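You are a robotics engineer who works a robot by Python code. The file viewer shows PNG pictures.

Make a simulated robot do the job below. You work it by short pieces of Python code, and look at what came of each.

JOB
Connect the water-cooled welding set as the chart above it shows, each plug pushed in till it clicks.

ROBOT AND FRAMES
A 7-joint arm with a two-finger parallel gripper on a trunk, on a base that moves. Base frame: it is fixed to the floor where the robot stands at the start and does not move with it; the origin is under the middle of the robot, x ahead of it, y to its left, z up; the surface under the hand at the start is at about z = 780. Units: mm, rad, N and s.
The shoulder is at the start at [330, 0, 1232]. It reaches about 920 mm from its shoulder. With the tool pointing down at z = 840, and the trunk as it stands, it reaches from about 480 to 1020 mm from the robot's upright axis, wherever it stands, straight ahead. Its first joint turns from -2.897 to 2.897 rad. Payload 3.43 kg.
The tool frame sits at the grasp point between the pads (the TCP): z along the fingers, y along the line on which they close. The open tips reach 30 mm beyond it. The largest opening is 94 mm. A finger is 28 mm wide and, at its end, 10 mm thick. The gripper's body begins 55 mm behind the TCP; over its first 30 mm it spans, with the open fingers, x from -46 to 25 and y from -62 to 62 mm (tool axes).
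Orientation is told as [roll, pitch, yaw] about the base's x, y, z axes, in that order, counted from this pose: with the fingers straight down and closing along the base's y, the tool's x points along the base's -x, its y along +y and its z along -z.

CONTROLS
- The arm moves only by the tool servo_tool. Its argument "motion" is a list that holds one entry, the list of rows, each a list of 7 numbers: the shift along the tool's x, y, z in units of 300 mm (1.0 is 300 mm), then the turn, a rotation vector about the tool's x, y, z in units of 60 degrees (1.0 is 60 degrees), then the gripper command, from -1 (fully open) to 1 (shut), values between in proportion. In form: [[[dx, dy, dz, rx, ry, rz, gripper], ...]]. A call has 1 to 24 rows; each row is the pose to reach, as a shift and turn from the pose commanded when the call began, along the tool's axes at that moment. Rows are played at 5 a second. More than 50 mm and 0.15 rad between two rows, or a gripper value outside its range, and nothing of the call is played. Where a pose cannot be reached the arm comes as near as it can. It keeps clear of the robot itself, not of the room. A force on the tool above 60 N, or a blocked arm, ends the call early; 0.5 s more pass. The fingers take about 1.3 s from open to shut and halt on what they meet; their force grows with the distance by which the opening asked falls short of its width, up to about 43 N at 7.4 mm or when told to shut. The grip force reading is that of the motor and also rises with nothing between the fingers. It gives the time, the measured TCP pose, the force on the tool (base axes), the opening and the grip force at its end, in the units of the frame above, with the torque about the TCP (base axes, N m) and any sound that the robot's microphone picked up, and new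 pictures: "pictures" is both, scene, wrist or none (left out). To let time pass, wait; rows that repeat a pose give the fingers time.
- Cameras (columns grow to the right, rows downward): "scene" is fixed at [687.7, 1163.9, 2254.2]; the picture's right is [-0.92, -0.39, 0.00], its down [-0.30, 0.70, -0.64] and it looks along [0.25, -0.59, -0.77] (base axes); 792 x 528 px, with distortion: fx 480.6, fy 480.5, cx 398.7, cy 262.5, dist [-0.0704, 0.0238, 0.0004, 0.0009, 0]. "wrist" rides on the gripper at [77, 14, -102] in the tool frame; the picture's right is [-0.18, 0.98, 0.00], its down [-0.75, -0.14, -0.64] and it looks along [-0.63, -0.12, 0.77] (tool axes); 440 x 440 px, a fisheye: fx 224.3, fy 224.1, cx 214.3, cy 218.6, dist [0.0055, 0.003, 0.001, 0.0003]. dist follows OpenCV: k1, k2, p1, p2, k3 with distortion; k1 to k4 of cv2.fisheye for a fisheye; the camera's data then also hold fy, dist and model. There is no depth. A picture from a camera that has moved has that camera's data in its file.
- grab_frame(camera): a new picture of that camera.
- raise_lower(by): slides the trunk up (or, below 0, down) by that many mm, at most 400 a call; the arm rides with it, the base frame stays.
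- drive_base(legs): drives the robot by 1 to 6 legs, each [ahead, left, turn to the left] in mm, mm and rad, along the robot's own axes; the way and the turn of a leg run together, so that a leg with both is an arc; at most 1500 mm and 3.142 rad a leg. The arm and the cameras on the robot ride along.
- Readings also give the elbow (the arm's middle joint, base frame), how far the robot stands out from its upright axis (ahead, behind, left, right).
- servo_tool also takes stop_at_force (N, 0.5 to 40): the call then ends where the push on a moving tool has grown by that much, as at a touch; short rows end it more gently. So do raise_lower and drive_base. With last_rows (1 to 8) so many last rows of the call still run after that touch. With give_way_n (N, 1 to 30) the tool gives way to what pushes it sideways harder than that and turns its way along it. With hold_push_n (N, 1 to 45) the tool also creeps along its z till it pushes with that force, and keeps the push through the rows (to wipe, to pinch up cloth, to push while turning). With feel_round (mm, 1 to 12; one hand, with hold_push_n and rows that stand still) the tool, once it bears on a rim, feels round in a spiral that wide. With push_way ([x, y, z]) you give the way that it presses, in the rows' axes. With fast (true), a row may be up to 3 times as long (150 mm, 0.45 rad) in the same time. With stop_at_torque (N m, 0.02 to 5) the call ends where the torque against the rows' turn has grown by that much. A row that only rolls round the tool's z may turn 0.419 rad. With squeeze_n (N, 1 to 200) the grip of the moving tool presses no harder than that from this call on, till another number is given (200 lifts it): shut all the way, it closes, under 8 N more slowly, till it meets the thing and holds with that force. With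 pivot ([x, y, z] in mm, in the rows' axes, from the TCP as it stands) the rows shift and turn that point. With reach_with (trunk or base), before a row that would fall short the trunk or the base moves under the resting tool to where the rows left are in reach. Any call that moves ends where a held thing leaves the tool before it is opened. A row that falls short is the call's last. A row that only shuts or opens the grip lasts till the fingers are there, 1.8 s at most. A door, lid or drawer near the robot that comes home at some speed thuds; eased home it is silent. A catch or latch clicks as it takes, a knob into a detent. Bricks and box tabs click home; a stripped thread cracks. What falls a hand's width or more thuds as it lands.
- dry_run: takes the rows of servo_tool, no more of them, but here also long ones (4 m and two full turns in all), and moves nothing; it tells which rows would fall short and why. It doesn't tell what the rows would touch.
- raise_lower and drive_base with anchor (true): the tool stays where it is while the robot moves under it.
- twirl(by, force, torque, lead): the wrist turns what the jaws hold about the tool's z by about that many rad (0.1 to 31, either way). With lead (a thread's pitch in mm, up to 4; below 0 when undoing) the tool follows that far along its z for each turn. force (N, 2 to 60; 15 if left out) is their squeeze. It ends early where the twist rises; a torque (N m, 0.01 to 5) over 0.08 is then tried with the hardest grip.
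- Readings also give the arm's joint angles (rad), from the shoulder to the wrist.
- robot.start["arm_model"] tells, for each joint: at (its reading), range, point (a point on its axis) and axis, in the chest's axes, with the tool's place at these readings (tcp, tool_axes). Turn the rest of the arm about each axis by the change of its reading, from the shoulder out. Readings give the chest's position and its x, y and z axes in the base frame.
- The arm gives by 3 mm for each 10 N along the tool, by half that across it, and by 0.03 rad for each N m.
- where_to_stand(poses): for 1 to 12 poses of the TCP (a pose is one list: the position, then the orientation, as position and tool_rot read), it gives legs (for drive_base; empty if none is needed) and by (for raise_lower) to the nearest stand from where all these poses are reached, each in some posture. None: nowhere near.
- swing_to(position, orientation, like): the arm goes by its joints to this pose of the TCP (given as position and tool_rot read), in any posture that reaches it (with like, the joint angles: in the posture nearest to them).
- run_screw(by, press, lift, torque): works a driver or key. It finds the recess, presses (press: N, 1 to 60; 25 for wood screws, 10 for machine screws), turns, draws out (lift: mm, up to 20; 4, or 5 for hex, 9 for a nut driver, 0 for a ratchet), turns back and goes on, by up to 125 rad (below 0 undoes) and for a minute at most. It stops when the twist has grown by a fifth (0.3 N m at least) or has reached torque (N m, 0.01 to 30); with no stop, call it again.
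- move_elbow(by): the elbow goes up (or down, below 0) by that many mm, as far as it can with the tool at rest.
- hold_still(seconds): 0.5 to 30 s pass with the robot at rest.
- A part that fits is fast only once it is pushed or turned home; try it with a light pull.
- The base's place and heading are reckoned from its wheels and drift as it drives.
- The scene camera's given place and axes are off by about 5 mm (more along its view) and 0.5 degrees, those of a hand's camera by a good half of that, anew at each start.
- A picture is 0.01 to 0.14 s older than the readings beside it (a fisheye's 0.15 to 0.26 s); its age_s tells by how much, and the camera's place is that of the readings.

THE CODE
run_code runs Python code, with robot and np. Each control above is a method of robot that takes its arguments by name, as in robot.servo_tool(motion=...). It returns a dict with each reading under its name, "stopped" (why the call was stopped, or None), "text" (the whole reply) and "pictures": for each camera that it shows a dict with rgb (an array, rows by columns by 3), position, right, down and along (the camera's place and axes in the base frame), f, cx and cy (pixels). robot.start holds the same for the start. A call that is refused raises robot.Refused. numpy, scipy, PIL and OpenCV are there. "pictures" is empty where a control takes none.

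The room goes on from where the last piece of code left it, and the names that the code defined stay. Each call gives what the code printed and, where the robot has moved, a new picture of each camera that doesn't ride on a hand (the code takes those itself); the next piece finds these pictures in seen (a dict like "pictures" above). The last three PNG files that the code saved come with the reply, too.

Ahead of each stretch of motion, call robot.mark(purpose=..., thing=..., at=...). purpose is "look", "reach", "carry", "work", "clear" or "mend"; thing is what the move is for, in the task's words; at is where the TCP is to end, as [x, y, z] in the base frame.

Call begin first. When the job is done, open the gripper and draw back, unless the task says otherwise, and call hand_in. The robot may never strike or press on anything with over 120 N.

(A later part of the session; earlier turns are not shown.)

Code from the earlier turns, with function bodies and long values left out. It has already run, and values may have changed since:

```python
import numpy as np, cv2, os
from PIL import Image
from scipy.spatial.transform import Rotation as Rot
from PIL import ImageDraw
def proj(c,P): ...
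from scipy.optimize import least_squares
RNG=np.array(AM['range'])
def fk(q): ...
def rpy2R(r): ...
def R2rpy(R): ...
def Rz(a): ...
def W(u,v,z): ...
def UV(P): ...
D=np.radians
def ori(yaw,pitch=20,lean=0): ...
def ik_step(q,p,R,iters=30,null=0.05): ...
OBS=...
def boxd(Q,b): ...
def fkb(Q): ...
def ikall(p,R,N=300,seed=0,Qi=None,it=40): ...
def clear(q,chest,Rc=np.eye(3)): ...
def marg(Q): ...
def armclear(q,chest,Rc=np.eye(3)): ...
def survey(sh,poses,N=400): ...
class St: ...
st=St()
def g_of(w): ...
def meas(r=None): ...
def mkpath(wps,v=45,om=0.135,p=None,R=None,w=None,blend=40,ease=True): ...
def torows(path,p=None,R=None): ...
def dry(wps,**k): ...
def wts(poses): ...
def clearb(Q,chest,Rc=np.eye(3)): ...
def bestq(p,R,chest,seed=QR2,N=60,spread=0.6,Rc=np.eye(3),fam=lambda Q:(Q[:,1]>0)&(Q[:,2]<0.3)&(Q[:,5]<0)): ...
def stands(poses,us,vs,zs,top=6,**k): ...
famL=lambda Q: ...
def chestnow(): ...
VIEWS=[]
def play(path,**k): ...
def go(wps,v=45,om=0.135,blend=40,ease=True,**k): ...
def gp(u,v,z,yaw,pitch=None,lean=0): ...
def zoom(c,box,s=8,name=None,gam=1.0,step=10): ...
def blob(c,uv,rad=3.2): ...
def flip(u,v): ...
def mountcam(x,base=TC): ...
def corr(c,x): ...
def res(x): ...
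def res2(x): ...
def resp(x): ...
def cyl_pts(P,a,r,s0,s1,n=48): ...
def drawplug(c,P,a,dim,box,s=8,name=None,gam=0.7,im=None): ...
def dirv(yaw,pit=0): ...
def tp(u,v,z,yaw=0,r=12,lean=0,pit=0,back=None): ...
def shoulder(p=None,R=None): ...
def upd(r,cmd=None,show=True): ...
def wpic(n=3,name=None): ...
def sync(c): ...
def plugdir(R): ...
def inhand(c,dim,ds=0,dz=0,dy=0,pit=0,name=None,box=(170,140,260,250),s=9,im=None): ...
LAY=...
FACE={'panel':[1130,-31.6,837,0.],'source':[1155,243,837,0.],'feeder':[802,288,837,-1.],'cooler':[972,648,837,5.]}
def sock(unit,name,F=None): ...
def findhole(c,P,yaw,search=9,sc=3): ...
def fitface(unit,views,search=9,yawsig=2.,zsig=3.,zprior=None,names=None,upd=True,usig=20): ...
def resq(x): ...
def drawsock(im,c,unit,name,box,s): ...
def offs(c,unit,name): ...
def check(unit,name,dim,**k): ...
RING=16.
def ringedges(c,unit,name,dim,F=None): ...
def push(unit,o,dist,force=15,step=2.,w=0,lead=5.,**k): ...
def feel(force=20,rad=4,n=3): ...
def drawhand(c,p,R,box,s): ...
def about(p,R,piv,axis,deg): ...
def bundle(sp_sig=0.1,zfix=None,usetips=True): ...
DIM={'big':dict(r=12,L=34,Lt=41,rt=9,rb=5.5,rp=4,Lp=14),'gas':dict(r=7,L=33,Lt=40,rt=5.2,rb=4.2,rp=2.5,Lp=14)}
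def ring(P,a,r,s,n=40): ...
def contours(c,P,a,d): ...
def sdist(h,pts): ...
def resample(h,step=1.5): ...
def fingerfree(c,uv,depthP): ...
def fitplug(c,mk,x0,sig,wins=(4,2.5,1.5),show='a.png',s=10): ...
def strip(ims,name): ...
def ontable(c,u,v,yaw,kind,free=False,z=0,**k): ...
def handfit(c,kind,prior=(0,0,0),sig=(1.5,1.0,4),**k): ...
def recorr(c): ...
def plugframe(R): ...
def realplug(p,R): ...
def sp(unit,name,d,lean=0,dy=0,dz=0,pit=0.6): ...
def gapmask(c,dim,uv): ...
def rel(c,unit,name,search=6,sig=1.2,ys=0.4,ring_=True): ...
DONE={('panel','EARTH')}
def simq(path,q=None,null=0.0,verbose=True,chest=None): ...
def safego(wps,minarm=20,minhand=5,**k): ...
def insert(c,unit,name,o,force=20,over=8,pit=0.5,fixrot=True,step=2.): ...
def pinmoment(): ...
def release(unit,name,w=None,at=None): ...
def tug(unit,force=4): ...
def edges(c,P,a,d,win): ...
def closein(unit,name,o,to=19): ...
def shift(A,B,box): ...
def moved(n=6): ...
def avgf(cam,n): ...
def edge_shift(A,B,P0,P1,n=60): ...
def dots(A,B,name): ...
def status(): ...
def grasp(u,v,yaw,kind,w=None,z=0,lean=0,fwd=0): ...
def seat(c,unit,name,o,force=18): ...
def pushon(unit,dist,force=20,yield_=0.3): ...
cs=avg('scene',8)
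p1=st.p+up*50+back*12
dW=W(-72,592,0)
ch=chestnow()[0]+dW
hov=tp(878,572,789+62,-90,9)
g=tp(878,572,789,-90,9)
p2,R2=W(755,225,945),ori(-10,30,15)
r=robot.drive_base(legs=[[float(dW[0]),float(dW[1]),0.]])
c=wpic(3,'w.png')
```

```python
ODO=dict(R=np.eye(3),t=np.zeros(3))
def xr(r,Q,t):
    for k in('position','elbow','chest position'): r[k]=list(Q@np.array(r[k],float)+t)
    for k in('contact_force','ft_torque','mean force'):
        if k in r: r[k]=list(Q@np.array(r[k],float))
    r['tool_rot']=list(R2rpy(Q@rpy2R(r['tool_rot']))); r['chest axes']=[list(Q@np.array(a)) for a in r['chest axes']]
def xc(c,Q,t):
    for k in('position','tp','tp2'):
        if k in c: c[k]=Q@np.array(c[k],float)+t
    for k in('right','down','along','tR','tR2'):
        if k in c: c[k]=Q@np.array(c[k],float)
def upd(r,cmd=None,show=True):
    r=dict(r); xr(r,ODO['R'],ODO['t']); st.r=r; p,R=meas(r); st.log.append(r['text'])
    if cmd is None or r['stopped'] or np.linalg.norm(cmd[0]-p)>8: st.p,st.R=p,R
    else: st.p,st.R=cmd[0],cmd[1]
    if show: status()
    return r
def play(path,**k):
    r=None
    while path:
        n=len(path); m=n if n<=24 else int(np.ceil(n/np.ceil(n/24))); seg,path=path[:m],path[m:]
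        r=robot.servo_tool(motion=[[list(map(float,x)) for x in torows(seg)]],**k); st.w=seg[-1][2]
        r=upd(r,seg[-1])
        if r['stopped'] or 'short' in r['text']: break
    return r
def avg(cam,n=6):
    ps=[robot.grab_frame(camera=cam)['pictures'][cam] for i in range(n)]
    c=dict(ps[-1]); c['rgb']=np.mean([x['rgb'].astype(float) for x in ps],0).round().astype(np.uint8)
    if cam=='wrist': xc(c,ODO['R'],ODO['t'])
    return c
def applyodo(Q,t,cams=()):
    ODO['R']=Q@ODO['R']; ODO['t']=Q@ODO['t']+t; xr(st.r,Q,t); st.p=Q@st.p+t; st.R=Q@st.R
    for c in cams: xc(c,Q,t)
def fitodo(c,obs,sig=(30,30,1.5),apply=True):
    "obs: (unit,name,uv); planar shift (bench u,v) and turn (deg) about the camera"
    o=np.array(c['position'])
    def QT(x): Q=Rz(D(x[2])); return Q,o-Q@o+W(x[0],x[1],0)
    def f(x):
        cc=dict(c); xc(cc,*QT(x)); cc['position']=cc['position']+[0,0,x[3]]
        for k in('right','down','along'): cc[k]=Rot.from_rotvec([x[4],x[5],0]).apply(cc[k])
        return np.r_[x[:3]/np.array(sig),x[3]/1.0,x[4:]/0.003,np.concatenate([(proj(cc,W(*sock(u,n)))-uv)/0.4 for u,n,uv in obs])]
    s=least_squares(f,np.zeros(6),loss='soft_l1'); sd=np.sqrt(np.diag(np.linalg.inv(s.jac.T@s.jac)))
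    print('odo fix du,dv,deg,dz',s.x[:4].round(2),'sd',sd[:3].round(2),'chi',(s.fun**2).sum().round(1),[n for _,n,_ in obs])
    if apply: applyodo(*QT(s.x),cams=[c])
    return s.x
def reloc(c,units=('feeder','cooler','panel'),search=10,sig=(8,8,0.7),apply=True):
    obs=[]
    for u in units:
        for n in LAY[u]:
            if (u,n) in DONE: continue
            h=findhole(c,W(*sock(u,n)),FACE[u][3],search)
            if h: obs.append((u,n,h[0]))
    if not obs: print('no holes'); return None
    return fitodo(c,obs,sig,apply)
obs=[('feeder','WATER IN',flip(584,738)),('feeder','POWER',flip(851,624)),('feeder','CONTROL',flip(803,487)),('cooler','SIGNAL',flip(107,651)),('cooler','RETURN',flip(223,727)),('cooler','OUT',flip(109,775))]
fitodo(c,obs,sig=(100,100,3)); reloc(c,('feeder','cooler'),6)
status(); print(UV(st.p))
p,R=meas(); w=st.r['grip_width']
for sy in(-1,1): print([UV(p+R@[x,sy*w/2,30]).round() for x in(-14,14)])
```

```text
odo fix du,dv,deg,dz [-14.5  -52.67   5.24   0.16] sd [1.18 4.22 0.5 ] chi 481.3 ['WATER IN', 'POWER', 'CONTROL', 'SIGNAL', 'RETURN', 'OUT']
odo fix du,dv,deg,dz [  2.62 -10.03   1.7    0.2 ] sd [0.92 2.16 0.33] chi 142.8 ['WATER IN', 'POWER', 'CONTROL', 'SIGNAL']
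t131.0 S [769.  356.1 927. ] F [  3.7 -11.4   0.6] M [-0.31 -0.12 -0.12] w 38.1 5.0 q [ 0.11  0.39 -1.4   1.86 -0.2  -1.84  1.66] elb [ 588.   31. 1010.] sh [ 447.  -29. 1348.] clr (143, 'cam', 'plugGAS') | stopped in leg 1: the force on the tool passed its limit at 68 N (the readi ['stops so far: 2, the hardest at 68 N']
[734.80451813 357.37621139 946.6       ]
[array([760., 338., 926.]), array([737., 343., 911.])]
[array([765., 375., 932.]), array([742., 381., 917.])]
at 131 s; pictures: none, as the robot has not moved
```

```python
cs2=avg('scene',8)
A=zoom(cs,(260,200,540,400),3); B=zoom(cs2,(260,200,540,400),3)
df=np.abs(cs2['rgb'].astype(int)-cs['rgb'].astype(int)).max(2).clip(0,60)*4
Dd=Image.fromarray(df.astype(np.uint8)).crop((260,200,540,400)).resize((840,600)).convert('RGB')
strip([B,Dd],'z.png')
fitodo(c,obs[:3],sig=(100,100,8),apply=False); fitodo(c,obs[3:],sig=(100,100,8),apply=False)
print(ODO, np.degrees(np.arctan2(ODO['R'][1,0],ODO['R'][0,0])))
Image.fromarray(cs2['rgb'].astype(np.uint8)).resize((1584,1056),Image.LANCZOS).save('s.png')
```

```text
odo fix du,dv,deg,dz [-3.23 -2.57  1.01  0.47] sd [1.41 2.18 0.52] chi 3.3 ['WATER IN', 'POWER', 'CONTROL']
odo fix du,dv,deg,dz [11.17 63.73 -6.91  0.12] sd [5.55 6.9  1.18] chi 1.3 ['SIGNAL', 'RETURN', 'OUT']
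{'R': array([[ 0.99268177, -0.12075968,  0.        ],
       [ 0.12075968,  0.99268177,  0.        ],
       [ 0.        ,  0.        ,  1.        ]]), 't': array([  26.50145165, -140.18115592,    0.        ])} 6.935947805995992
at 131 s; pictures: z.png, s.png
```

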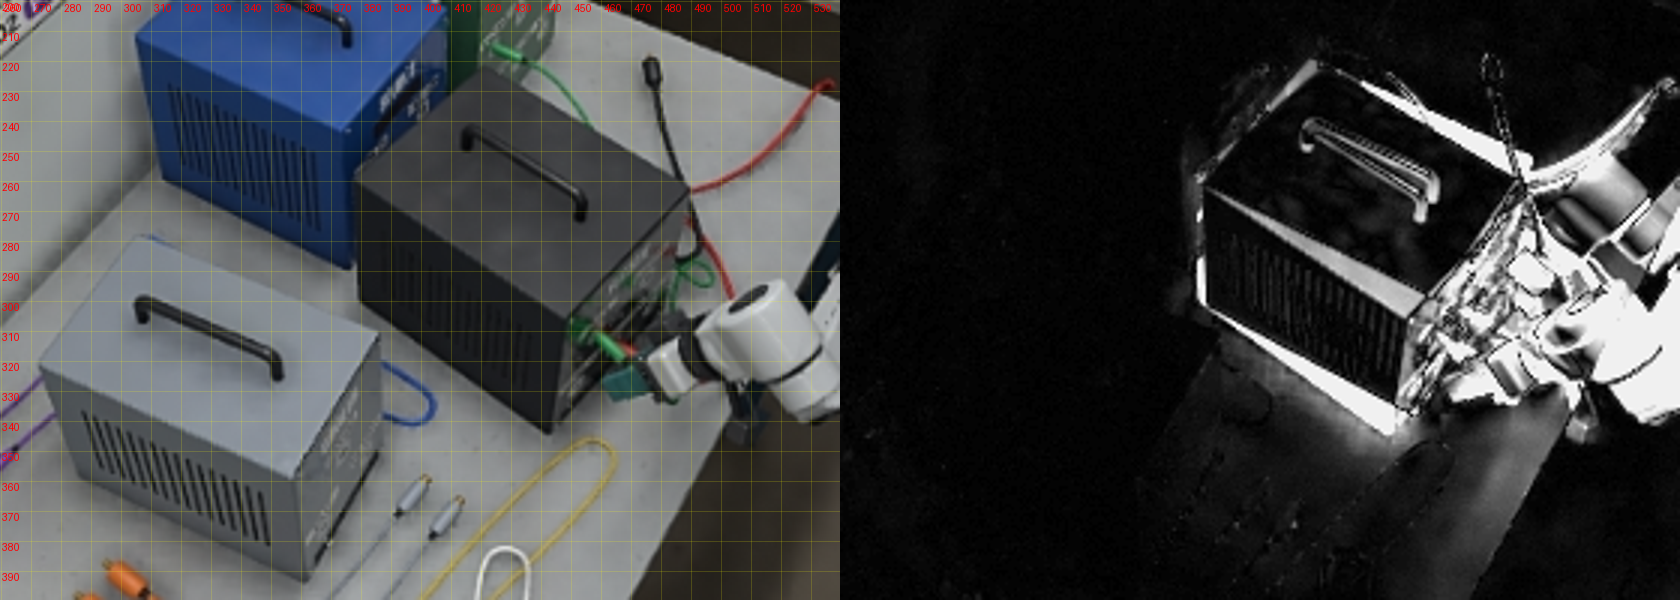

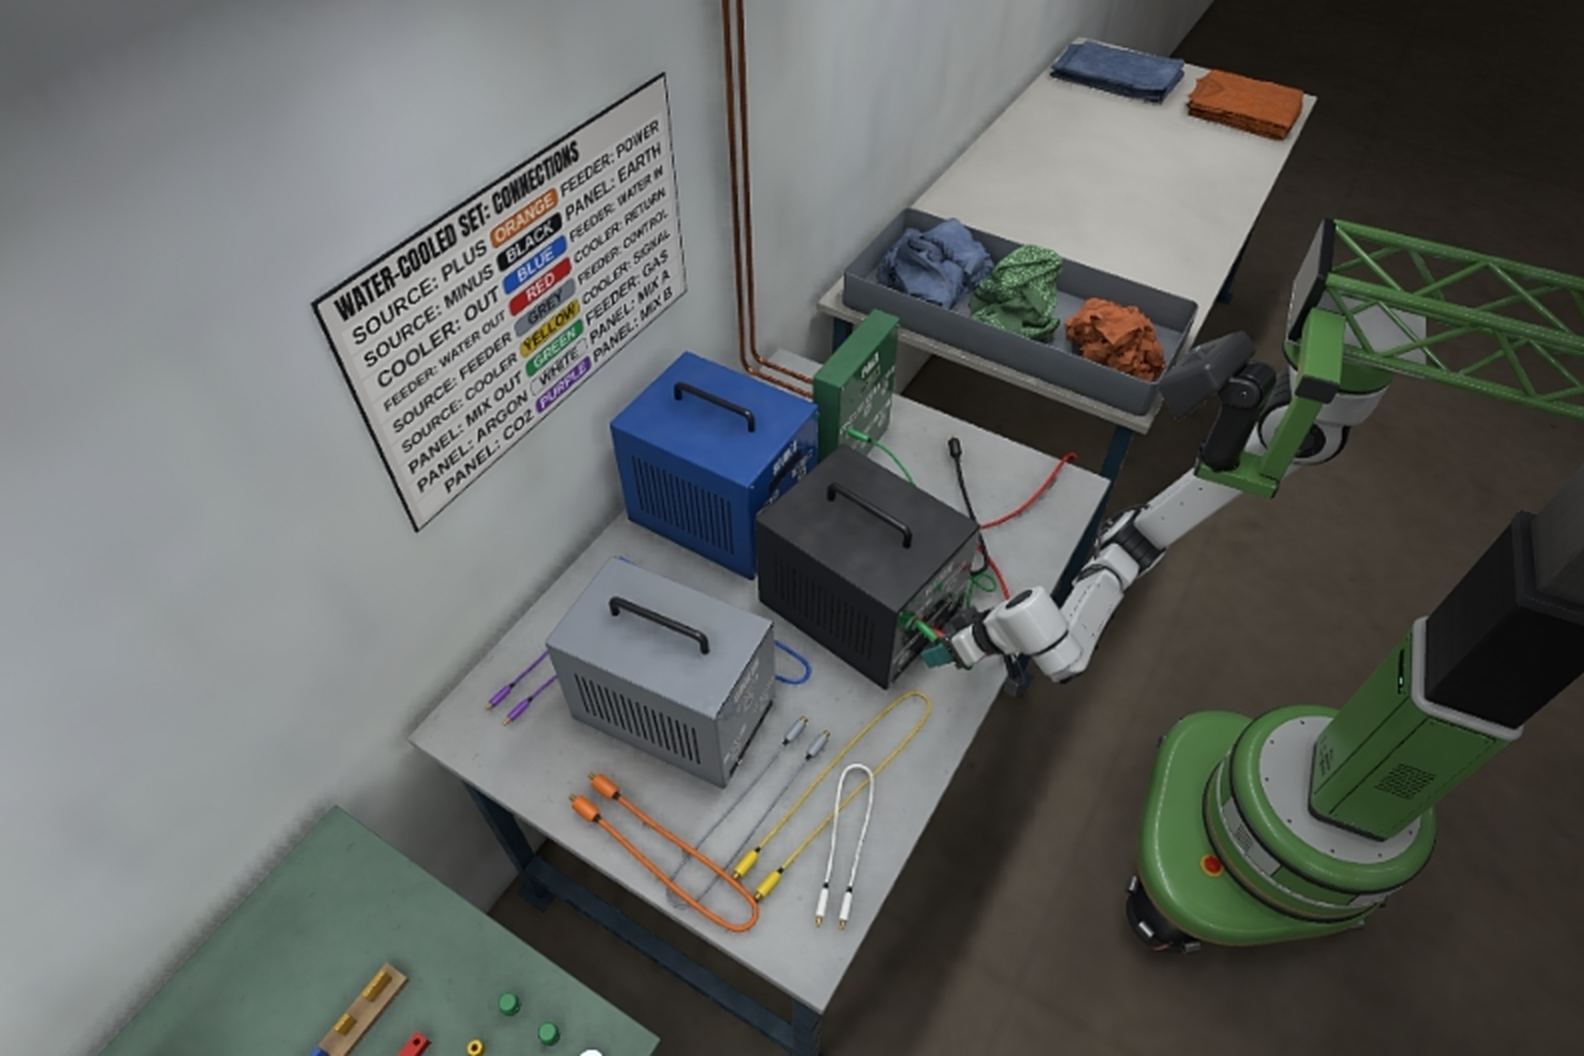

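```python
Q=ODO['R'].T; applyodo(Q,-Q@ODO['t'],cams=[c]); print(ODO)
fitodo(c,obs[3:],sig=(5,5,0.5),apply=False)
F_ORIG=[808.3,278.2,840,-0.8]
def f(x): return np.concatenate([(proj(c,W(*sock('feeder',n,[x[0],x[1],840,x[2]])))-uv) for _,n,uv in obs[:3]])
s=least_squares(f,[808,330,-8]); print(s.x,s.fun.round(1)); FACE['feeder']=[s.x[0],s.x[1],840,s.x[2]]
fitface('feeder',[c],search=6,zprior=840,zsig=0.5,names=['WATER IN','POWER','CONTROL'])
BL,BW,BH=300,240,240
def boxpts(F,dims=None,off=3):
    L,Wd,H=dims or (BL,BW,BH); y=D(F[3]); a=np.array([np.cos(y),np.sin(y)]); b=np.array([-np.sin(y),np.cos(y)]); o=np.array(F[:2])+off*a
    return {k:o+a*x+b*yy for k,(x,yy) in dict(FL=(0,Wd/2),FR=(0,-Wd/2),RR=(L,-Wd/2),RL=(L,Wd/2),C=(L/2,0)).items()}
def drawbox(cc,F,dims=None,box=(360,205,510,355),s=6):
    im=zoom(cc,box,s,gam=0.6,step=1000); d=ImageDraw.Draw(im,'RGBA'); B=boxpts(F,dims); H=780+(dims or (0,0,BH))[2]
    E=[((B[a],H),(B[b],H)) for a,b in(('FL','FR'),('FR','RR'),('RR','RL'),('RL','FL'))]+[((B['FL'],780),(B['RL'],780)),((B['FL'],780),(B['FL'],H)),((B['RL'],780),(B['RL'],H))]
    for (a,za),(b,zb) in E: d.line([tuple((proj(cc,W(*a,za))-box[:2]+.5)*s),tuple((proj(cc,W(*b,zb))-box[:2]+.5)*s)],fill=(255,255,0,160))
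    return im
strip([drawbox(cs,F_ORIG),drawbox(cs2,FACE['feeder'])],'z.png')
print({k:v.round() for k,v in boxpts(F_ORIG).items()}); print({k:v.round() for k,v in boxpts(FACE['feeder']).items()})
print([l for l in st.log if 'limit' in l])
```

```text
{'R': array([[ 1., -0.,  0.],
       [-0.,  1.,  0.],
       [ 0.,  0.,  1.]]), 't': array([0., 0., 0.])}
odo fix du,dv,deg,dz [-0.59  0.95  0.05  0.12] sd [2.7  2.61 0.39] chi 0.2 ['SIGNAL', 'RETURN', 'OUT']
[806.68824726 318.01376499  -8.80648837] [ 0.5 -0.3 -0.5  0.7  0.1  0.3]
feeder [806.7 317.8 839.9  -8.7] sd [0.9 0.9 0.4 0.3] chi 0.1 [(0, 'WATER IN'), (0, 'POWER'), (0, 'CONTROL')]
{'FL': array([813., 398.]), 'FR': array([810., 158.]), 'RR': array([1110.,  154.]), 'RL': array([1113.,  394.]), 'C': array([961., 276.])}
{'FL': array([828., 436.]), 'FR': array([792., 199.]), 'RR': array([1088.,  153.]), 'RL': array([1124.,  390.]), 'C': array([958., 295.])}
["time_s: 89.0\nposition: [929.7, 145.7, 1073.2]\ntool_rot: [-0.045, -0.024, -0.159]\ncontact_force: [-12.5, -22.6, -4.7]\nft_torque: [-0.34, 0.2, 0.06]\ngrip_width: 14.0\nfinger_force: 43.1\njoint angles: [-0.082, 1.316, -1.426, 1.337, 1.264, -1.691, 1.541]\nelbow: [766.4, -147.4, 1262.1]\njoints allow a turn about the tool's z of: [1.745, -4.538]\ntrunk travel left (down, up): [-544.0, 66.0]\nrobot x, y, heading: [79.7, -210.2, -0.002]\nstands out: [895.0, 450.0, 422.0, 348.0]\nchest position: [410.1, -212.9, 1348.1]\nchest axes: [[1.0, -0.0056, 0.0], [0.0056, 1.0, 0.0005], [0.0, -0.0005, 1.0]]\nstops so far: 1, the hardest at 62 N\nstopped in row 3: the force on the tool passed its limit at 62 N (the readings are from after the stop); the commanded pose is now the measured one", 'time_s: 131.0\nposition: [793.3, 295.2, 946.6]\ntool_rot: [0.183, -0.556, -0.49]\ncontact_force: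 [0.6, -12.0, 0.6]\nft_torque: [-0.33, -0.04, -0.12]\ngrip_width: 38.1\nfinger_force: 5.0\njoint angles: [0.108, 0.393, -1.4, 1.859, -0.199, -1.845, 1.665]\nelbow: [566.2, 18.5, 1010.0]\ntrunk travel left (down, up): [-543.0, 67.0]\nrobot x, y, heading: [80.5, 0.9, -0.008]\nstands out: [744.0, 450.0, 381.0, 333.0]\nchest position: [414.2, -2.0, 1348.0]\nchest axes: [[1.0, -0.0059, -0.0003], [0.0059, 1.0, 0.0003], [0.0003, -0.0003, 1.0]]\nstops so far: 2, the hardest at 68 N\nstopped in leg 1: the force on the tool passed its limit at 68 N (the readings are from after the stop); the commanded pose is now the measured one']
at 131 s; pictures: z.png
```

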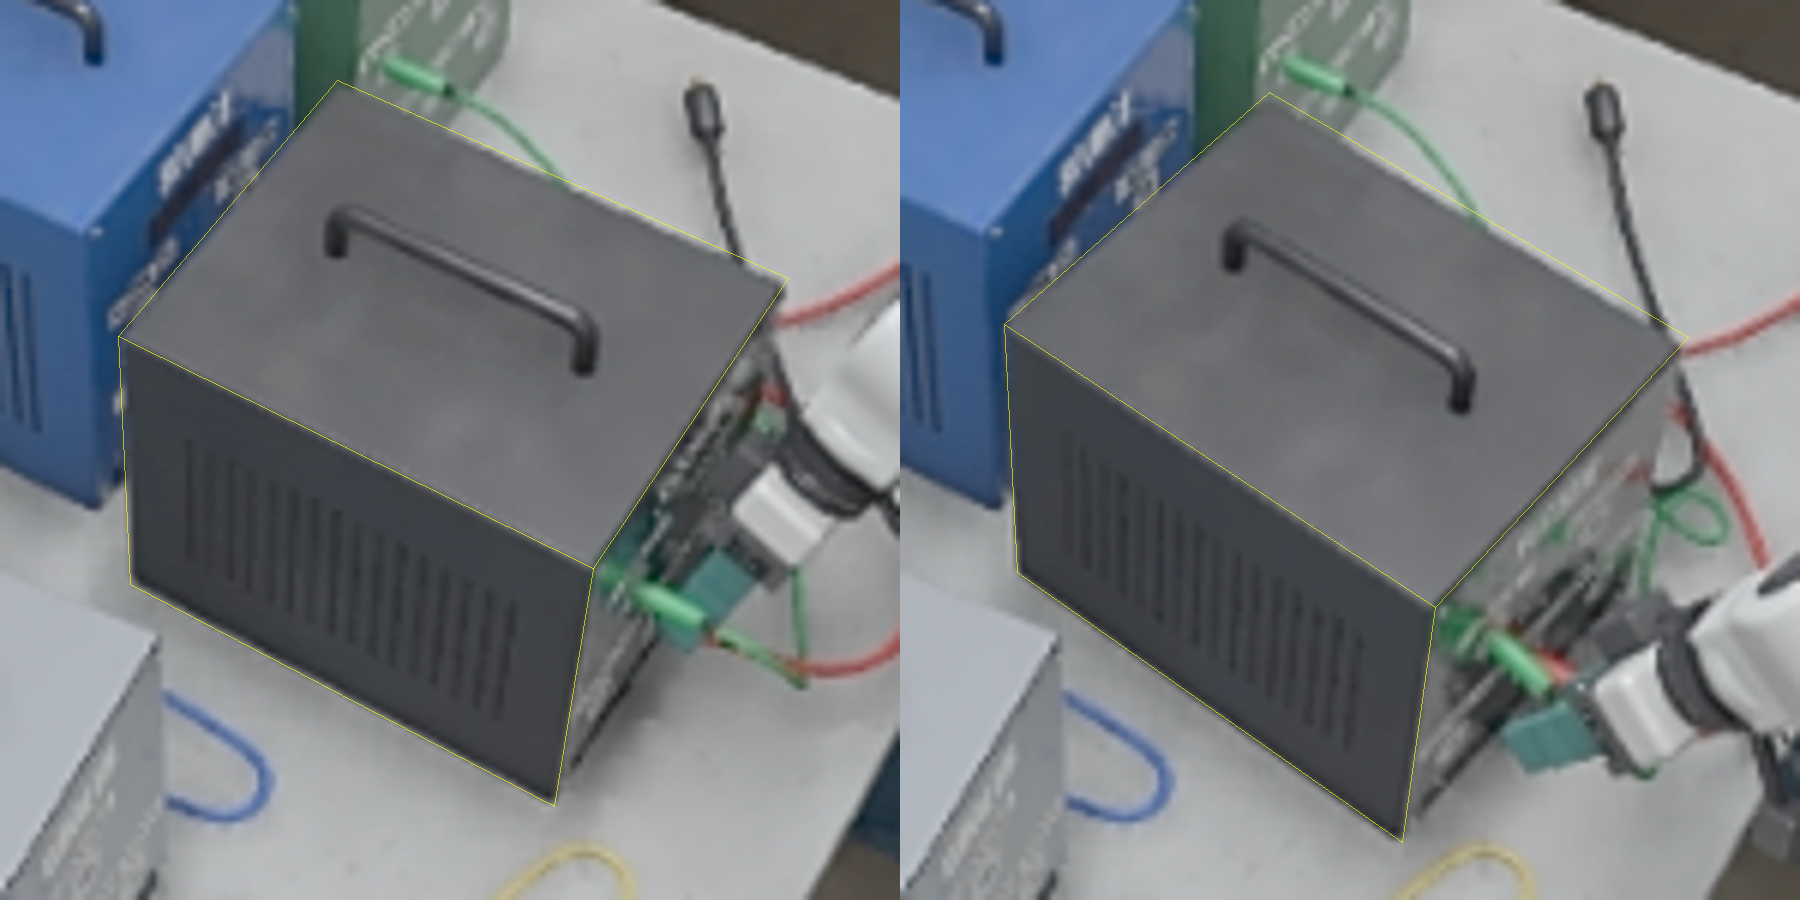

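```python
def drawtool(cc,p,R,s=9,H=50):
    u=proj(cc,p+R@[30,0,-110]); box=(int(u[0]-H),int(u[1]-H),int(u[0]+H),int(u[1]+H)); im=zoom(cc,box,s,gam=0.6,step=1000); d=ImageDraw.Draw(im,'RGBA')
    P=lambda x:tuple((proj(cc,p+R@np.array(x,float))-box[:2]+.5)*s)
    import itertools
    def bx(o,E,col):
        for i in range(3):
            j,k=[n for n in range(3) if n!=i]
            for a,b in itertools.product((-1,1),(-1,1)): d.line([P(o+a*E[j]+b*E[k]-E[i]),P(o+a*E[j]+b*E[k]+E[i])],fill=col)
    bx(np.array([-10.5,0,-70]),np.diag([35.5,62,15]),(255,255,0,150))
    al=np.array([-0.6317,-0.117,0.7663]); E=np.array([[-0.183,0.9831,0],[-0.7533,-0.1407,-0.6424],al])*12
    bx(np.array([77.8,15,-102])-al*12,E,(255,0,255,220))
    d.line([P([0,0,30]),P([0,0,-280])],fill=(0,255,255,150))
    for z in range(0,-281,-50): x=P([0,0,z]); d.ellipse([x[0]-3,x[1]-3,x[0]+3,x[1]+3],fill=(0,255,255))
    return im
r_old=[l for l in st.log if l.startswith('time_s: 119.7')][-1]
import ast
def pose_of(t): dd={l.split(': ')[0]:l.split(': ')[1] for l in t.split('\n') if ': ' in l}; return np.array(ast.literal_eval(dd['position'])),rpy2R(ast.literal_eval(dd['tool_rot']))
strip([drawtool(cs,*pose_of(r_old)),drawtool(cs2,*meas())],'z.png')
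print(robot.start['arm_model'])
```

```text
{'at': [1.79559, -1.14581, -1.81602, 2.18515, -1.33779, -2.00224, -0.73478], 'range': [[-2.86234, 2.86234], [-1.15192, 2.16421], [-2.56563, 2.56563], [0.03491, 2.56563], [-2.86234, 2.86234], [-2.00713, 2.00713], [-3.00197, 3.00197]], 'point': [[-0.2, -0.1, 100.3], [-0.2, -0.1, 0.3], [22.4, 98.7, -45.6], [111.5, 324.9, -144.4], [209.6, 285.5, -108.2], [317.0, 101.3, -14.6], [317.0, 101.3, -84.6]], 'axis': [[0.0002, 0.0001, -1.0], [-0.9749, 0.2228, -0.0001], [0.2031, 0.8882, -0.4122], [0.1477, -0.444, -0.8838], [0.6738, -0.6089, 0.4185], [-0.6703, -0.7421, -0.0005], [0.0006, 0.0001, -1.0]], 'slides': [False, False, False, False, False, False, False], 'tcp': [317.1, 101.3, -219.6], 'tool_axes': [[-1.0, -0.0001, -0.0006], [-0.0001, 1.0, 0.0001], [0.0006, 0.0001, -1.0]]}
at 131 s; pictures: z.png
```

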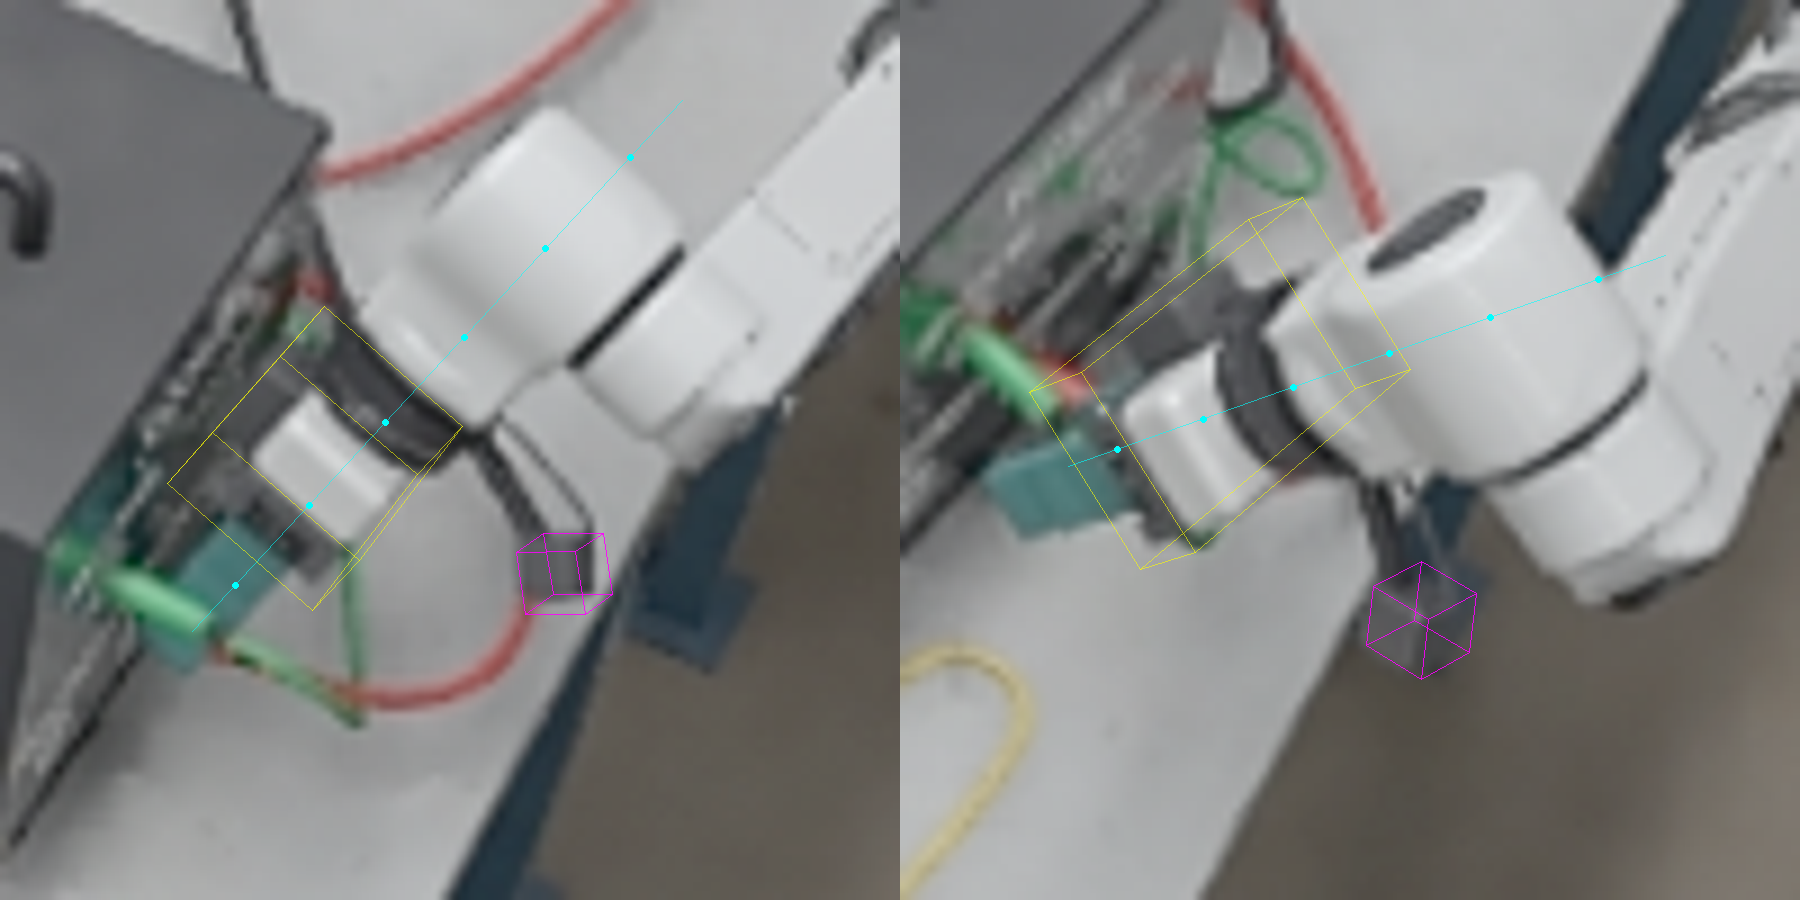

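```python
import itertools
def boxd(Q,b):
    if isinstance(b,dict):
        y=D(b['yaw']); d=Q[:,:2]-b['o']; Q=np.c_[d@[np.cos(y),np.sin(y)],d@[-np.sin(y),np.cos(y)],Q[:,2]]; b=b['b']
    z0=b[5] if len(b)>5 else -1e4
    d=np.stack([np.maximum(b[0]-Q[:,0],Q[:,0]-b[1]),np.maximum(b[2]-Q[:,1],Q[:,1]-b[3]),np.maximum(Q[:,2]-b[4],z0-Q[:,2])],1)
    return np.linalg.norm(np.maximum(d,0),axis=1)+np.minimum(d.max(1),0)
PR={'EARTH':12,'PLUS':12,'MINUS':12,'POWER':12,'CONTROL':9,'SIGNAL':9,'FEEDER':9,'COOLER':9,'WATER IN':8,'WATER OUT':8,'OUT':8,'RETURN':8}
def setobs(F=None,skip=()):
    OBS.clear(); F=FACE['feeder'] if F is None else F; FF=dict(FACE,feeder=F); ob=lambda u,b:dict(o=np.array(FF[u][:2],float),yaw=FF[u][3],b=b)
    OBS.update(feeder=ob('feeder',[1,303,-120,120,1020]),fh=ob('feeder',[62,244,-8,8,1068]),cooler=ob('cooler',[1,305,-102,104,1011]),ch=ob('cooler',[62,248,-10,12,1058]),
      source=[1152,1460,120,362,1044],sh=[1220,1400,227,250,1092],panel=[1128,1195,-150,92,1070],wall=[1480,1600,-900,1500,2500],pipes=[1198,1480,-70,-10,1000])
    for u,n in DONE:
        if (u,n) in skip: continue
        a,b=LAY[u][n]; r=PR.get(n,7); OBS['p'+n]=ob(u,[-52,0,a-r,a+r,840+b+r,840+b-r])
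al=np.array([-0.6317,-0.117,0.7663]); CE=np.array([[-0.183,0.9831,0],[-0.7533,-0.1407,-0.6424],al])*12.5
GCAM=np.array([np.array([77.8,15,-102])-al*12+np.array(s)@CE for s in itertools.product((-1,1),repeat=3)]+[[55,10,-103],[65,12,-103]])
GBODY=np.array([[x,y,z] for x in(-46,-22,0,25) for y in np.linspace(-62,62,9) for z in(-55,-70,-85)]+[[x,y,z] for x in(-22,0,25) for y in np.linspace(-48,48,7) for z in(-32,-44)])
def gfing(w): return np.array([[x,s*(w/2+t*k),z] for x in(-14,0,14) for s in(-1,1) for z,t in((30,10),(20,11),(10,13),(0,15),(-10,17),(-22,19)) for k in(0,1)])
def handclear(p,R,w):
    out={}
    for n,g in(('body',GBODY),('cam',GCAM),('fing',gfing(w))):
        Q=UV(p+g@R.T); out[n]=min((int(np.floor(boxd(Q,bx).min())),k) for k,bx in OBS.items())
    return out
def clear(q,chest,Rc=np.eye(3),w=None):
    p,R,pts,axs=fk(q); t=np.linspace(0,1,12)[:,None]; out={}; fe=pts[4]+axs[4]*223.7
    segs={'upper':(pts[1],pts[3],60),'elb':(pts[3],pts[4],58),'fore':(pts[4],fe,45),'wristax':(fe,pts[5],45),'hand':(pts[5],p-115*R[:,2],42)}
    for n,(a,b,r) in segs.items():
        Q=UV((a+(b-a)*t)@Rc.T+chest); out[n]=min((int(boxd(Q,bx).min()-r),k) for k,bx in OBS.items())
    return out
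def simq(path,q=None,null=0.0,verbose=True,chest=None):
    ch,Rc=chestnow(); ch=ch if chest is None else chest; q=np.array(st.r['joint angles']) if q is None else q; worst=(999,); wm=(9,); wb=(999,); wf=(999,); we=0; prev=None
    for i,(p,R,w) in enumerate(path):
        q,e,er=ik_step(q,Rc.T@(p-ch),Rc.T@R,iters=9,null=null if marg(q)>0.15 else 0.3); c=clear(q,ch,Rc); we=max(we,e+100*er)
        k=min([k for k in c if k!='hand'],key=lambda k:c[k]); worst=min(worst,c[k]+(k,i)); m=np.minimum(q-RNG[:,0],RNG[:,1]-q); wm=min(wm,(round(float(m.min()),2),'j%d'%(m.argmin()+1),i)); wb=min(wb,c['hand']+('hand',i))
        for f in ((1,) if prev is None else (0.25,0.5,0.75,1)):
            pp,RR=(p,R) if f==1 else (prev[0]+(p-prev[0])*f,Rot.from_rotvec(Rot.from_matrix(R@prev[1].T).as_rotvec()*f).as_matrix()@prev[1])
            h=handclear(pp,RR,w if w>0 else st.held); wb=min(wb,h['body']+('body',i),h['cam']+('cam',i)); wf=min(wf,h['fing']+(i,))
        prev=(p,R)
    if verbose: print(len(path),'rows; end q',q.round(2),'elb',UV(Rc@fk(q)[2][3]+ch).round(),'arm',worst,'hand',wb,'fing',wf,'margin',wm,'err',round(we,1))
    st.sim=(worst[0],wb[0],wm[0],we,wf[0]); return q
def safego(wps,minarm=20,minhand=5,minfing=5,**k):
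    pk={x:k.pop(x) for x in ('v','om','blend','ease') if x in k}; path=mkpath(wps,**pk); simq(path)
    assert st.sim[0]>=minarm and st.sim[1]>=minhand and st.sim[3]<3 and st.sim[4]>=minfing, st.sim
    return play(path,**k)
def drivecheck(dW,n=40):
    p,R=meas(); q=np.array(st.r['joint angles']); ch,Rc=chestnow(); out=(999,)
    for f in np.linspace(0,1,n):
        for k,v in {**clear(q,ch+dW*f,Rc),**handclear(p+dW*f,R,st.r['grip_width'])}.items(): out=min(out,v+(k,round(f,2)))
    print('drive clearance',out); return out[0]
st.held=0; setobs(); print(handclear(*meas(),38)); status()
# quasi-static push model
from scipy.optimize import minimize
def pushmodel(cp,vel,Wt=160,mu=0.5,h=215):
    S=np.array([[0,120],[0,-120],[300,-120],[300,120.]]); C=S.mean(0); N=np.full(4,Wt/4)
    for it in range(25):
        def vs(w): return vel+w*np.c_[-(S-cp)[:,1],(S-cp)[:,0]]
        ws=np.linspace(-0.008,0.008,3201); w=ws[np.argmin([(N*np.linalg.norm(vs(w),axis=1)).sum() for w in ws])]
        v=vs(w); nv=np.linalg.norm(v,axis=1); F=(mu*N[:,None]*v/np.sqrt(nv**2+0.02**2)[:,None]).sum(0)
        d=S-C; N=0.5*N+0.5*np.maximum(Wt/4+h*(F[0]*d[:,0]/(4*150**2)+F[1]*d[:,1]/(4*120**2)),0)
    return F,cp+np.array([-vel[1],vel[0]])/w
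for ang in (0,15,30,41,50,60):
    vel=np.array([-np.sin(D(ang)),-np.cos(D(ang))]); F,ic=pushmodel(np.array([30,120.]),vel)
    print(ang,'F/muW',(np.linalg.norm(F)/80).round(2),'force angle',np.degrees(np.arctan2(-F[0],-F[1])).round(),'pivot',ic.round())
```

```text
{'body': (59, 'pGAS'), 'cam': (150, 'pGAS'), 'fing': (-1, 'pGAS')}
t131.0 S [776.7 400.1 927. ] F [  2.3 -11.8   0.6] M [-0.32 -0.09 -0.12] w 38.1 5.0 q [ 0.11  0.39 -1.4   1.86 -0.2  -1.84  1.66] elb [ 558.   99. 1010.] sh [ 410.   57. 1348.] clr (158, 'elb', 'feeder') | stopped in leg 1: the force on the tool passed its limit at 68 N (the readi ['stops so far: 2, the hardest at 68 N']
0 F/muW 0.98 force angle -33.0 pivot [512. 120.]
15 F/muW 0.88 force angle -25.0 pivot [429.  13.]
30 F/muW 0.82 force angle -17.0 pivot [356. -68.]
41 F/muW 0.63 force angle 4.0 pivot [ 303. -117.]
50 F/muW 0.66 force angle 49.0 pivot [ 266. -162.]
60 F/muW 0.68 force angle 57.0 pivot [ 211. -193.]
at 131 s; pictures: none, as the robot has not moved
```

```python
def loc(F,x,y,z): yy=D(F[3]); return W(F[0]+(x+3)*np.cos(yy)-y*np.sin(yy),F[1]+(x+3)*np.sin(yy)+y*np.cos(yy),z)
def pushpose(F,side,x=40,gap=0,z=996,pitch=20,lean=22,dyaw=0):
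    "shut fingertips at the left (side=+1) or right (-1) wall of the feeder, x behind its front"
    R=ori(F[3]+dyaw,pitch,-side*lean); n=dirv(F[3]+90)*side; tipc=loc(F,x,side*120,z); g=gfing(0); g=g[g[:,2]==30]
    p=tipc-R@[0,0,30]; d=((p+g@R.T-tipc)@n).min(); return p+n*(gap-d),R
Fd=FACE['feeder']; p0,R0_=meas(); st.p,st.R=p0,R0_; st.w=38
pa,Ra=pushpose(Fd,1,gap=8); pb,_=pushpose(Fd,1,x=25,gap=30,z=1000)
wps=[(p0+W(-3,-7,10),R0_,38),(p0+W(-5,-12,42),R0_,34),(W(748,470,1012),ori(-9,26,-8),0),(pb,Ra,0),(pa,Ra,0)]
path=mkpath(wps,v=32,blend=12); qa=simq(path); print(UV(pa))
for x in path: print(UV(x[0]).round(),round(x[2]),handclear(*x))
dry(wps,v=32,blend=12);
```

```text
10 rows; end q [-0.2   1.36 -1.75  1.31  1.16 -1.8   1.76] elb [ 739.  211. 1264.] arm (102, 'feeder', 'upper', 5) hand (35, 'feeder', 'body', 9) fing (7, 'feeder', 9) margin (0.0, 'j6', 2) err 46.0
[ 861.78176402  460.69061787 1022.13803479]
[740. 399. 960.] 38 {'body': (67, 'feeder'), 'cam': (158, 'pGAS'), 'fing': (11, 'pGAS')}
[739. 397. 986.] 34 {'body': (75, 'feeder'), 'cam': (175, 'pGAS'), 'fing': (32, 'pGAS')}
[741. 420. 997.] 22 {'body': (78, 'feeder'), 'cam': (183, 'feeder'), 'fing': (46, 'pGAS')}
[ 745.  447. 1005.] 10 {'body': (80, 'feeder'), 'cam': (185, 'feeder'), 'fing': (55, 'feeder')}
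[ 754.  469. 1012.] 0 {'body': (78, 'feeder'), 'cam': (185, 'feeder'), 'fing': (51, 'feeder')}
[ 780.  475. 1016.] 0 {'body': (60, 'feeder'), 'cam': (166, 'feeder'), 'fing': (30, 'feeder')}
[ 808.  479. 1020.] 0 {'body': (52, 'feeder'), 'cam': (150, 'feeder'), 'fing': (23, 'feeder')}
[ 836.  483. 1024.] 0 {'body': (51, 'feeder'), 'cam': (139, 'feeder'), 'fing': (26, 'feeder')}
[ 856.  472. 1024.] 0 {'body': (41, 'feeder'), 'cam': (123, 'feeder'), 'fing': (18, 'feeder')}
[ 862.  461. 1022.] 0 {'body': (35, 'feeder'), 'cam': (112, 'feeder'), 'fing': (7, 'feeder')}
every row is in reach
at 131 s; pictures: scene
```

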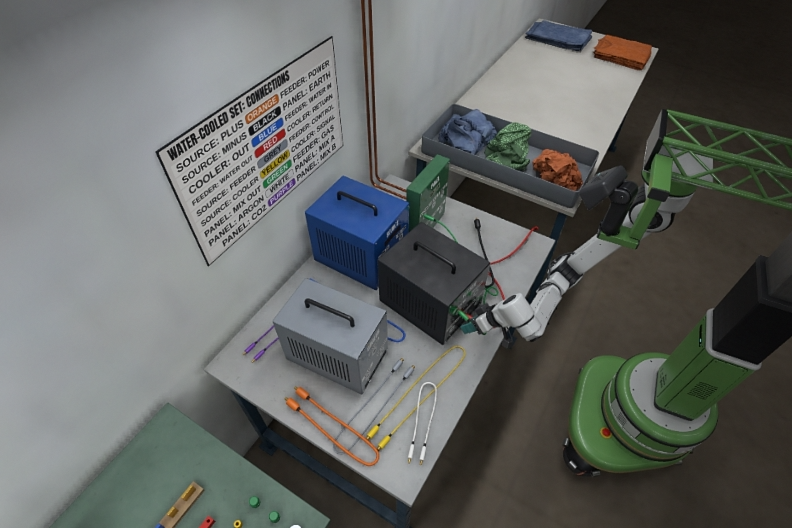

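```python
robot.mark(purpose='mend',thing='finger caught on the green plug; feeder turned by the bump',at=[float(x) for x in pa])
play(path)
c=wpic(3,'w.png'); print(UV(meas()[0]),UV(pa))
```

```text
t134.9 S [886.5 451.5 999.4] F [ 0.2 -0.3 -0.6] M [ 0.   -0.01  0.01] w 0.2 32.9 q [-0.83  0.83 -0.06  0.99 -0.46 -1.97  0.92] elb [ 581.  303. 1127.] sh [ 410.   57. 1348.] clr (142, 'fore', 'feeder') |  ['stops so far: 2, the hardest at 68 N']
[ 859.11940408  465.19872047 1024.3       ] [ 861.78176402  460.69061787 1022.13803479]
at 135 s; pictures: scene, w.png
```

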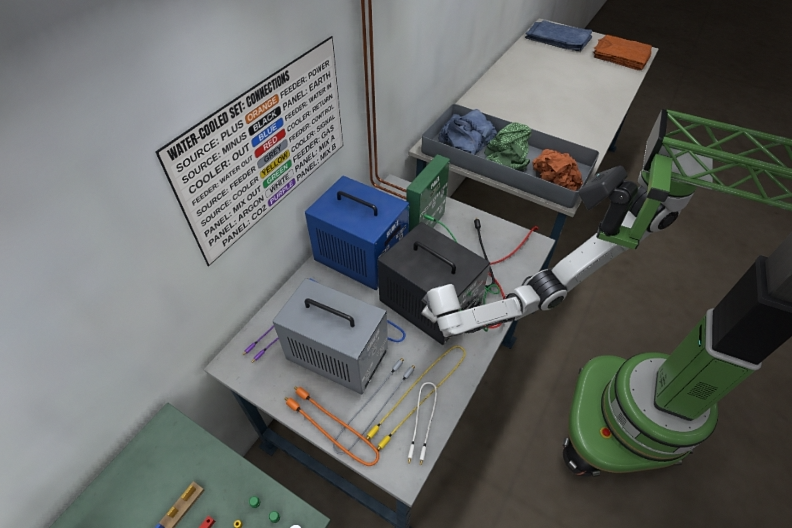

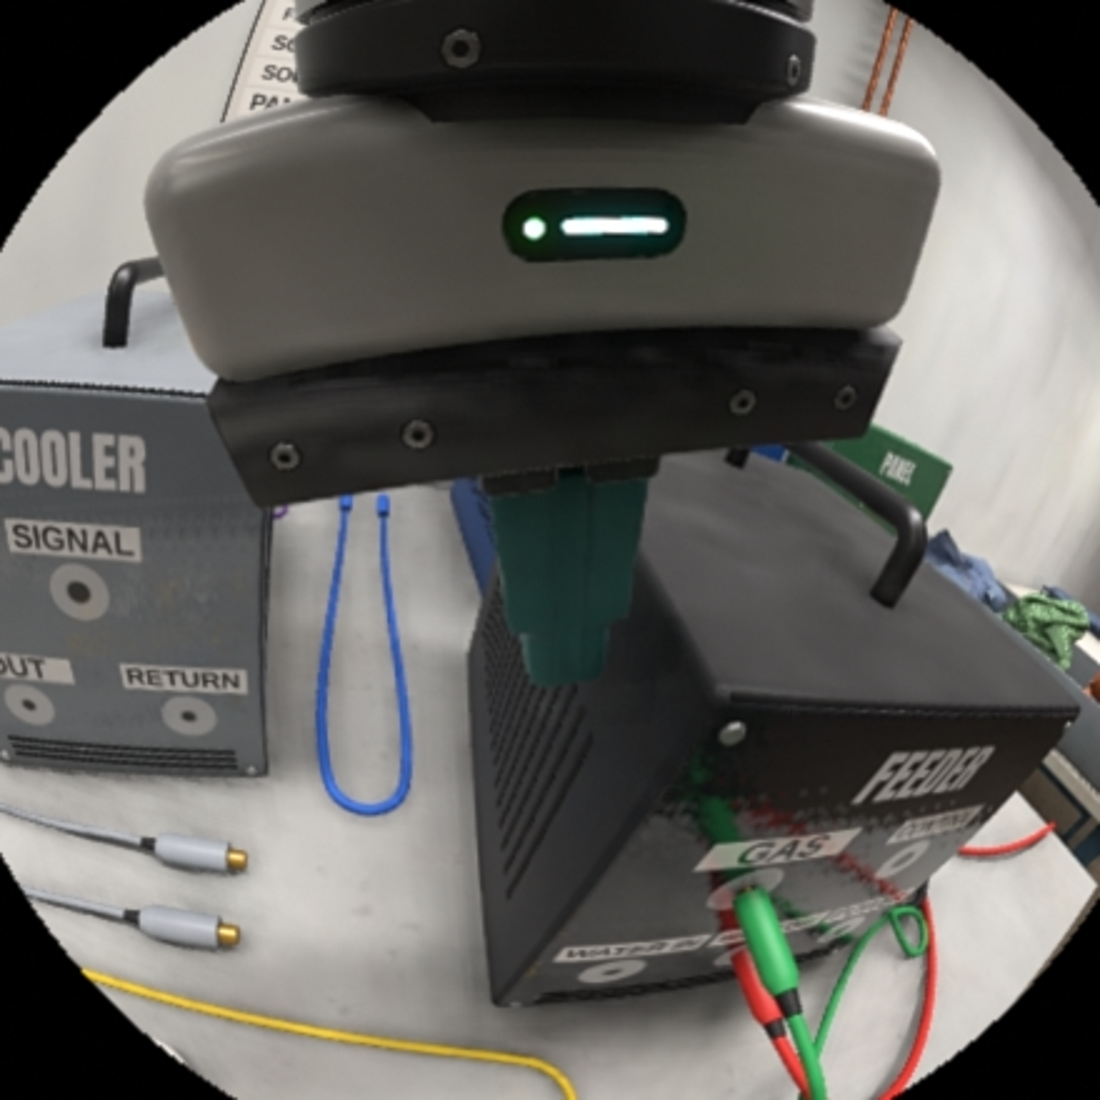

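```python
fitface('feeder',[c],search=6,zprior=840,zsig=0.5,names=['WATER IN','POWER','CONTROL'],upd=False)
fitface('cooler',[c,VIEWS[-2]],search=6,zprior=840,zsig=0.5,upd=False)
S=W(*sock('feeder','GAS')); y=FACE['feeder'][3]
mk=lambda x:(S-x[0]*dirv(y)+x[1]*dirv(y+90),dirv(y+x[2],x[3]),DIM['gas'])
x,im,e=fitplug(c,mk,[0,0,0,0],[5,2,5,5]); print(x.round(1),e)
u=proj(c,S); z1=zoom(c,(int(u[0]-35),int(u[1]-55),int(u[0]+35),int(u[1]+25)),11,gam=0.7,step=1000)
old=[v for v in VIEWS if np.linalg.norm(UV(v['tp'])-[778.2,268.5,865])<2][-1]; u=proj(old,W(*sock('feeder','GAS',F_ORIG))); z2=zoom(old,(int(u[0]-35),int(u[1]-55),int(u[0]+35),int(u[1]+25)),11,gam=0.7,step=1000)
strip([z1,im,z2],'z.png')
```

```text
feeder [805.2 319.1 840.   -8.8] sd [0.9 1.  0.5 0.3] chi 0.0 [(0, 'WATER IN'), (0, 'CONTROL')]
cooler [968.8 641.8 840.    5.7] sd [1.  0.8 0.4 0.3] chi 2.2 [(0, 'OUT'), (0, 'RETURN'), (0, 'SIGNAL'), (1, 'OUT'), (1, 'RETURN'), (1, 'SIGNAL')]
[-3.3  1.   0.   1.5] 0.7868269246839625
at 135 s; pictures: a.png
```

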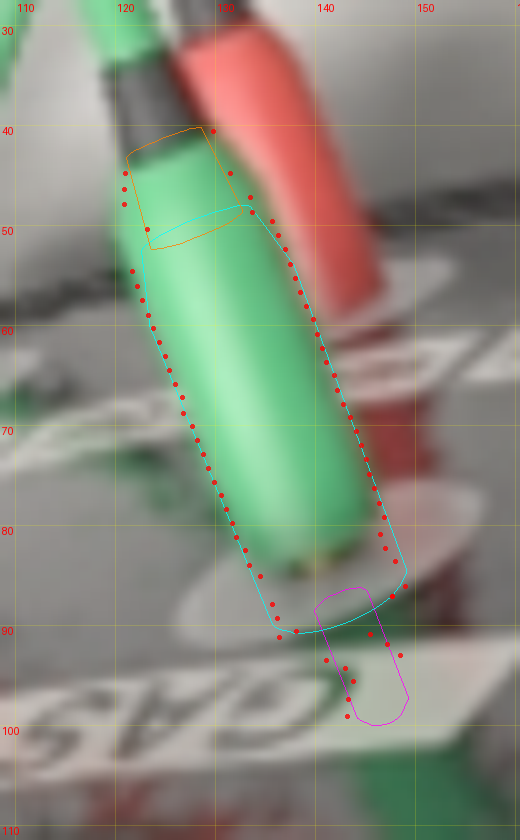

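```python
def seatview(cc,unit,name,kind,F=None,d=0,H=38,s=9):
    F=FACE[unit] if F is None else F; S=W(*sock(unit,name,F)); a=dirv(F[3]); u=proj(cc,S-20*a); box=(int(u[0]-H),int(u[1]-H),int(u[0]+H),int(u[1]+H)); im=zoom(cc,box,s,gam=0.7,step=1000); dr=ImageDraw.Draw(im,'RGBA')
    for h,col in list(zip(contours(cc,S-d*a,a,DIM[kind]),[(255,0,255,200),(0,255,255,160),(255,128,0,160)]))[1:]: dr.line([tuple(q) for q in (np.r_[h,h[:1]]-box[:2]+.5)*s],fill=col)
    h=proj(cc,ring(S,a,RING,0)); dr.line([tuple(q) for q in (np.r_[h,h[:1]]-box[:2]+.5)*s],fill=(255,255,0,160))
    return im
Fn=[805.2,319.1,840,-8.8]
for i,v in enumerate(VIEWS[-9:]): print(i-9,UV(v['tp']).round(),v['w'])
ims=[seatview(c,'feeder','GAS','gas',Fn),seatview(old,'feeder','GAS','gas',F_ORIG),seatview(VIEWS[-2],'feeder','GAS','gas')]
o=Image.new('RGB',(sum(i.width for i in ims),ims[0].height)); x0=0
for i in ims: o.paste(i,(x0,0)); x0+=i.width
o.save('z2.png')
```

```text
-9 [706. -54. 877.] 30.8
-8 [692. -67. 814.] 13.9
-7 [757. 269. 861.] 13.9
-6 [768. 268. 866.] 13.9
-5 [772. 269. 865.] 13.9
-4 [779. 268. 866.] 13.9
-3 [778. 269. 865.] 27.6
-2 [743. 406. 947.] 38.1
-1 [ 859.  465. 1024.] 0.2
at 135 s; pictures: none, as the robot has not moved
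```

```python
def strip(ims,name):
    h=max(i.height for i in ims); o=Image.new('RGB',(sum(i.width for i in ims),h)); x=0
    for i in ims: o.paste(i,(x,0)); x+=i.width
    if o.width>1900: o=o.resize((1900,int(h*1900/o.width)),Image.LANCZOS)
    o.save(name)
strip(ims,'z.png')
```

```text
at 135 s; pictures: z.png
```

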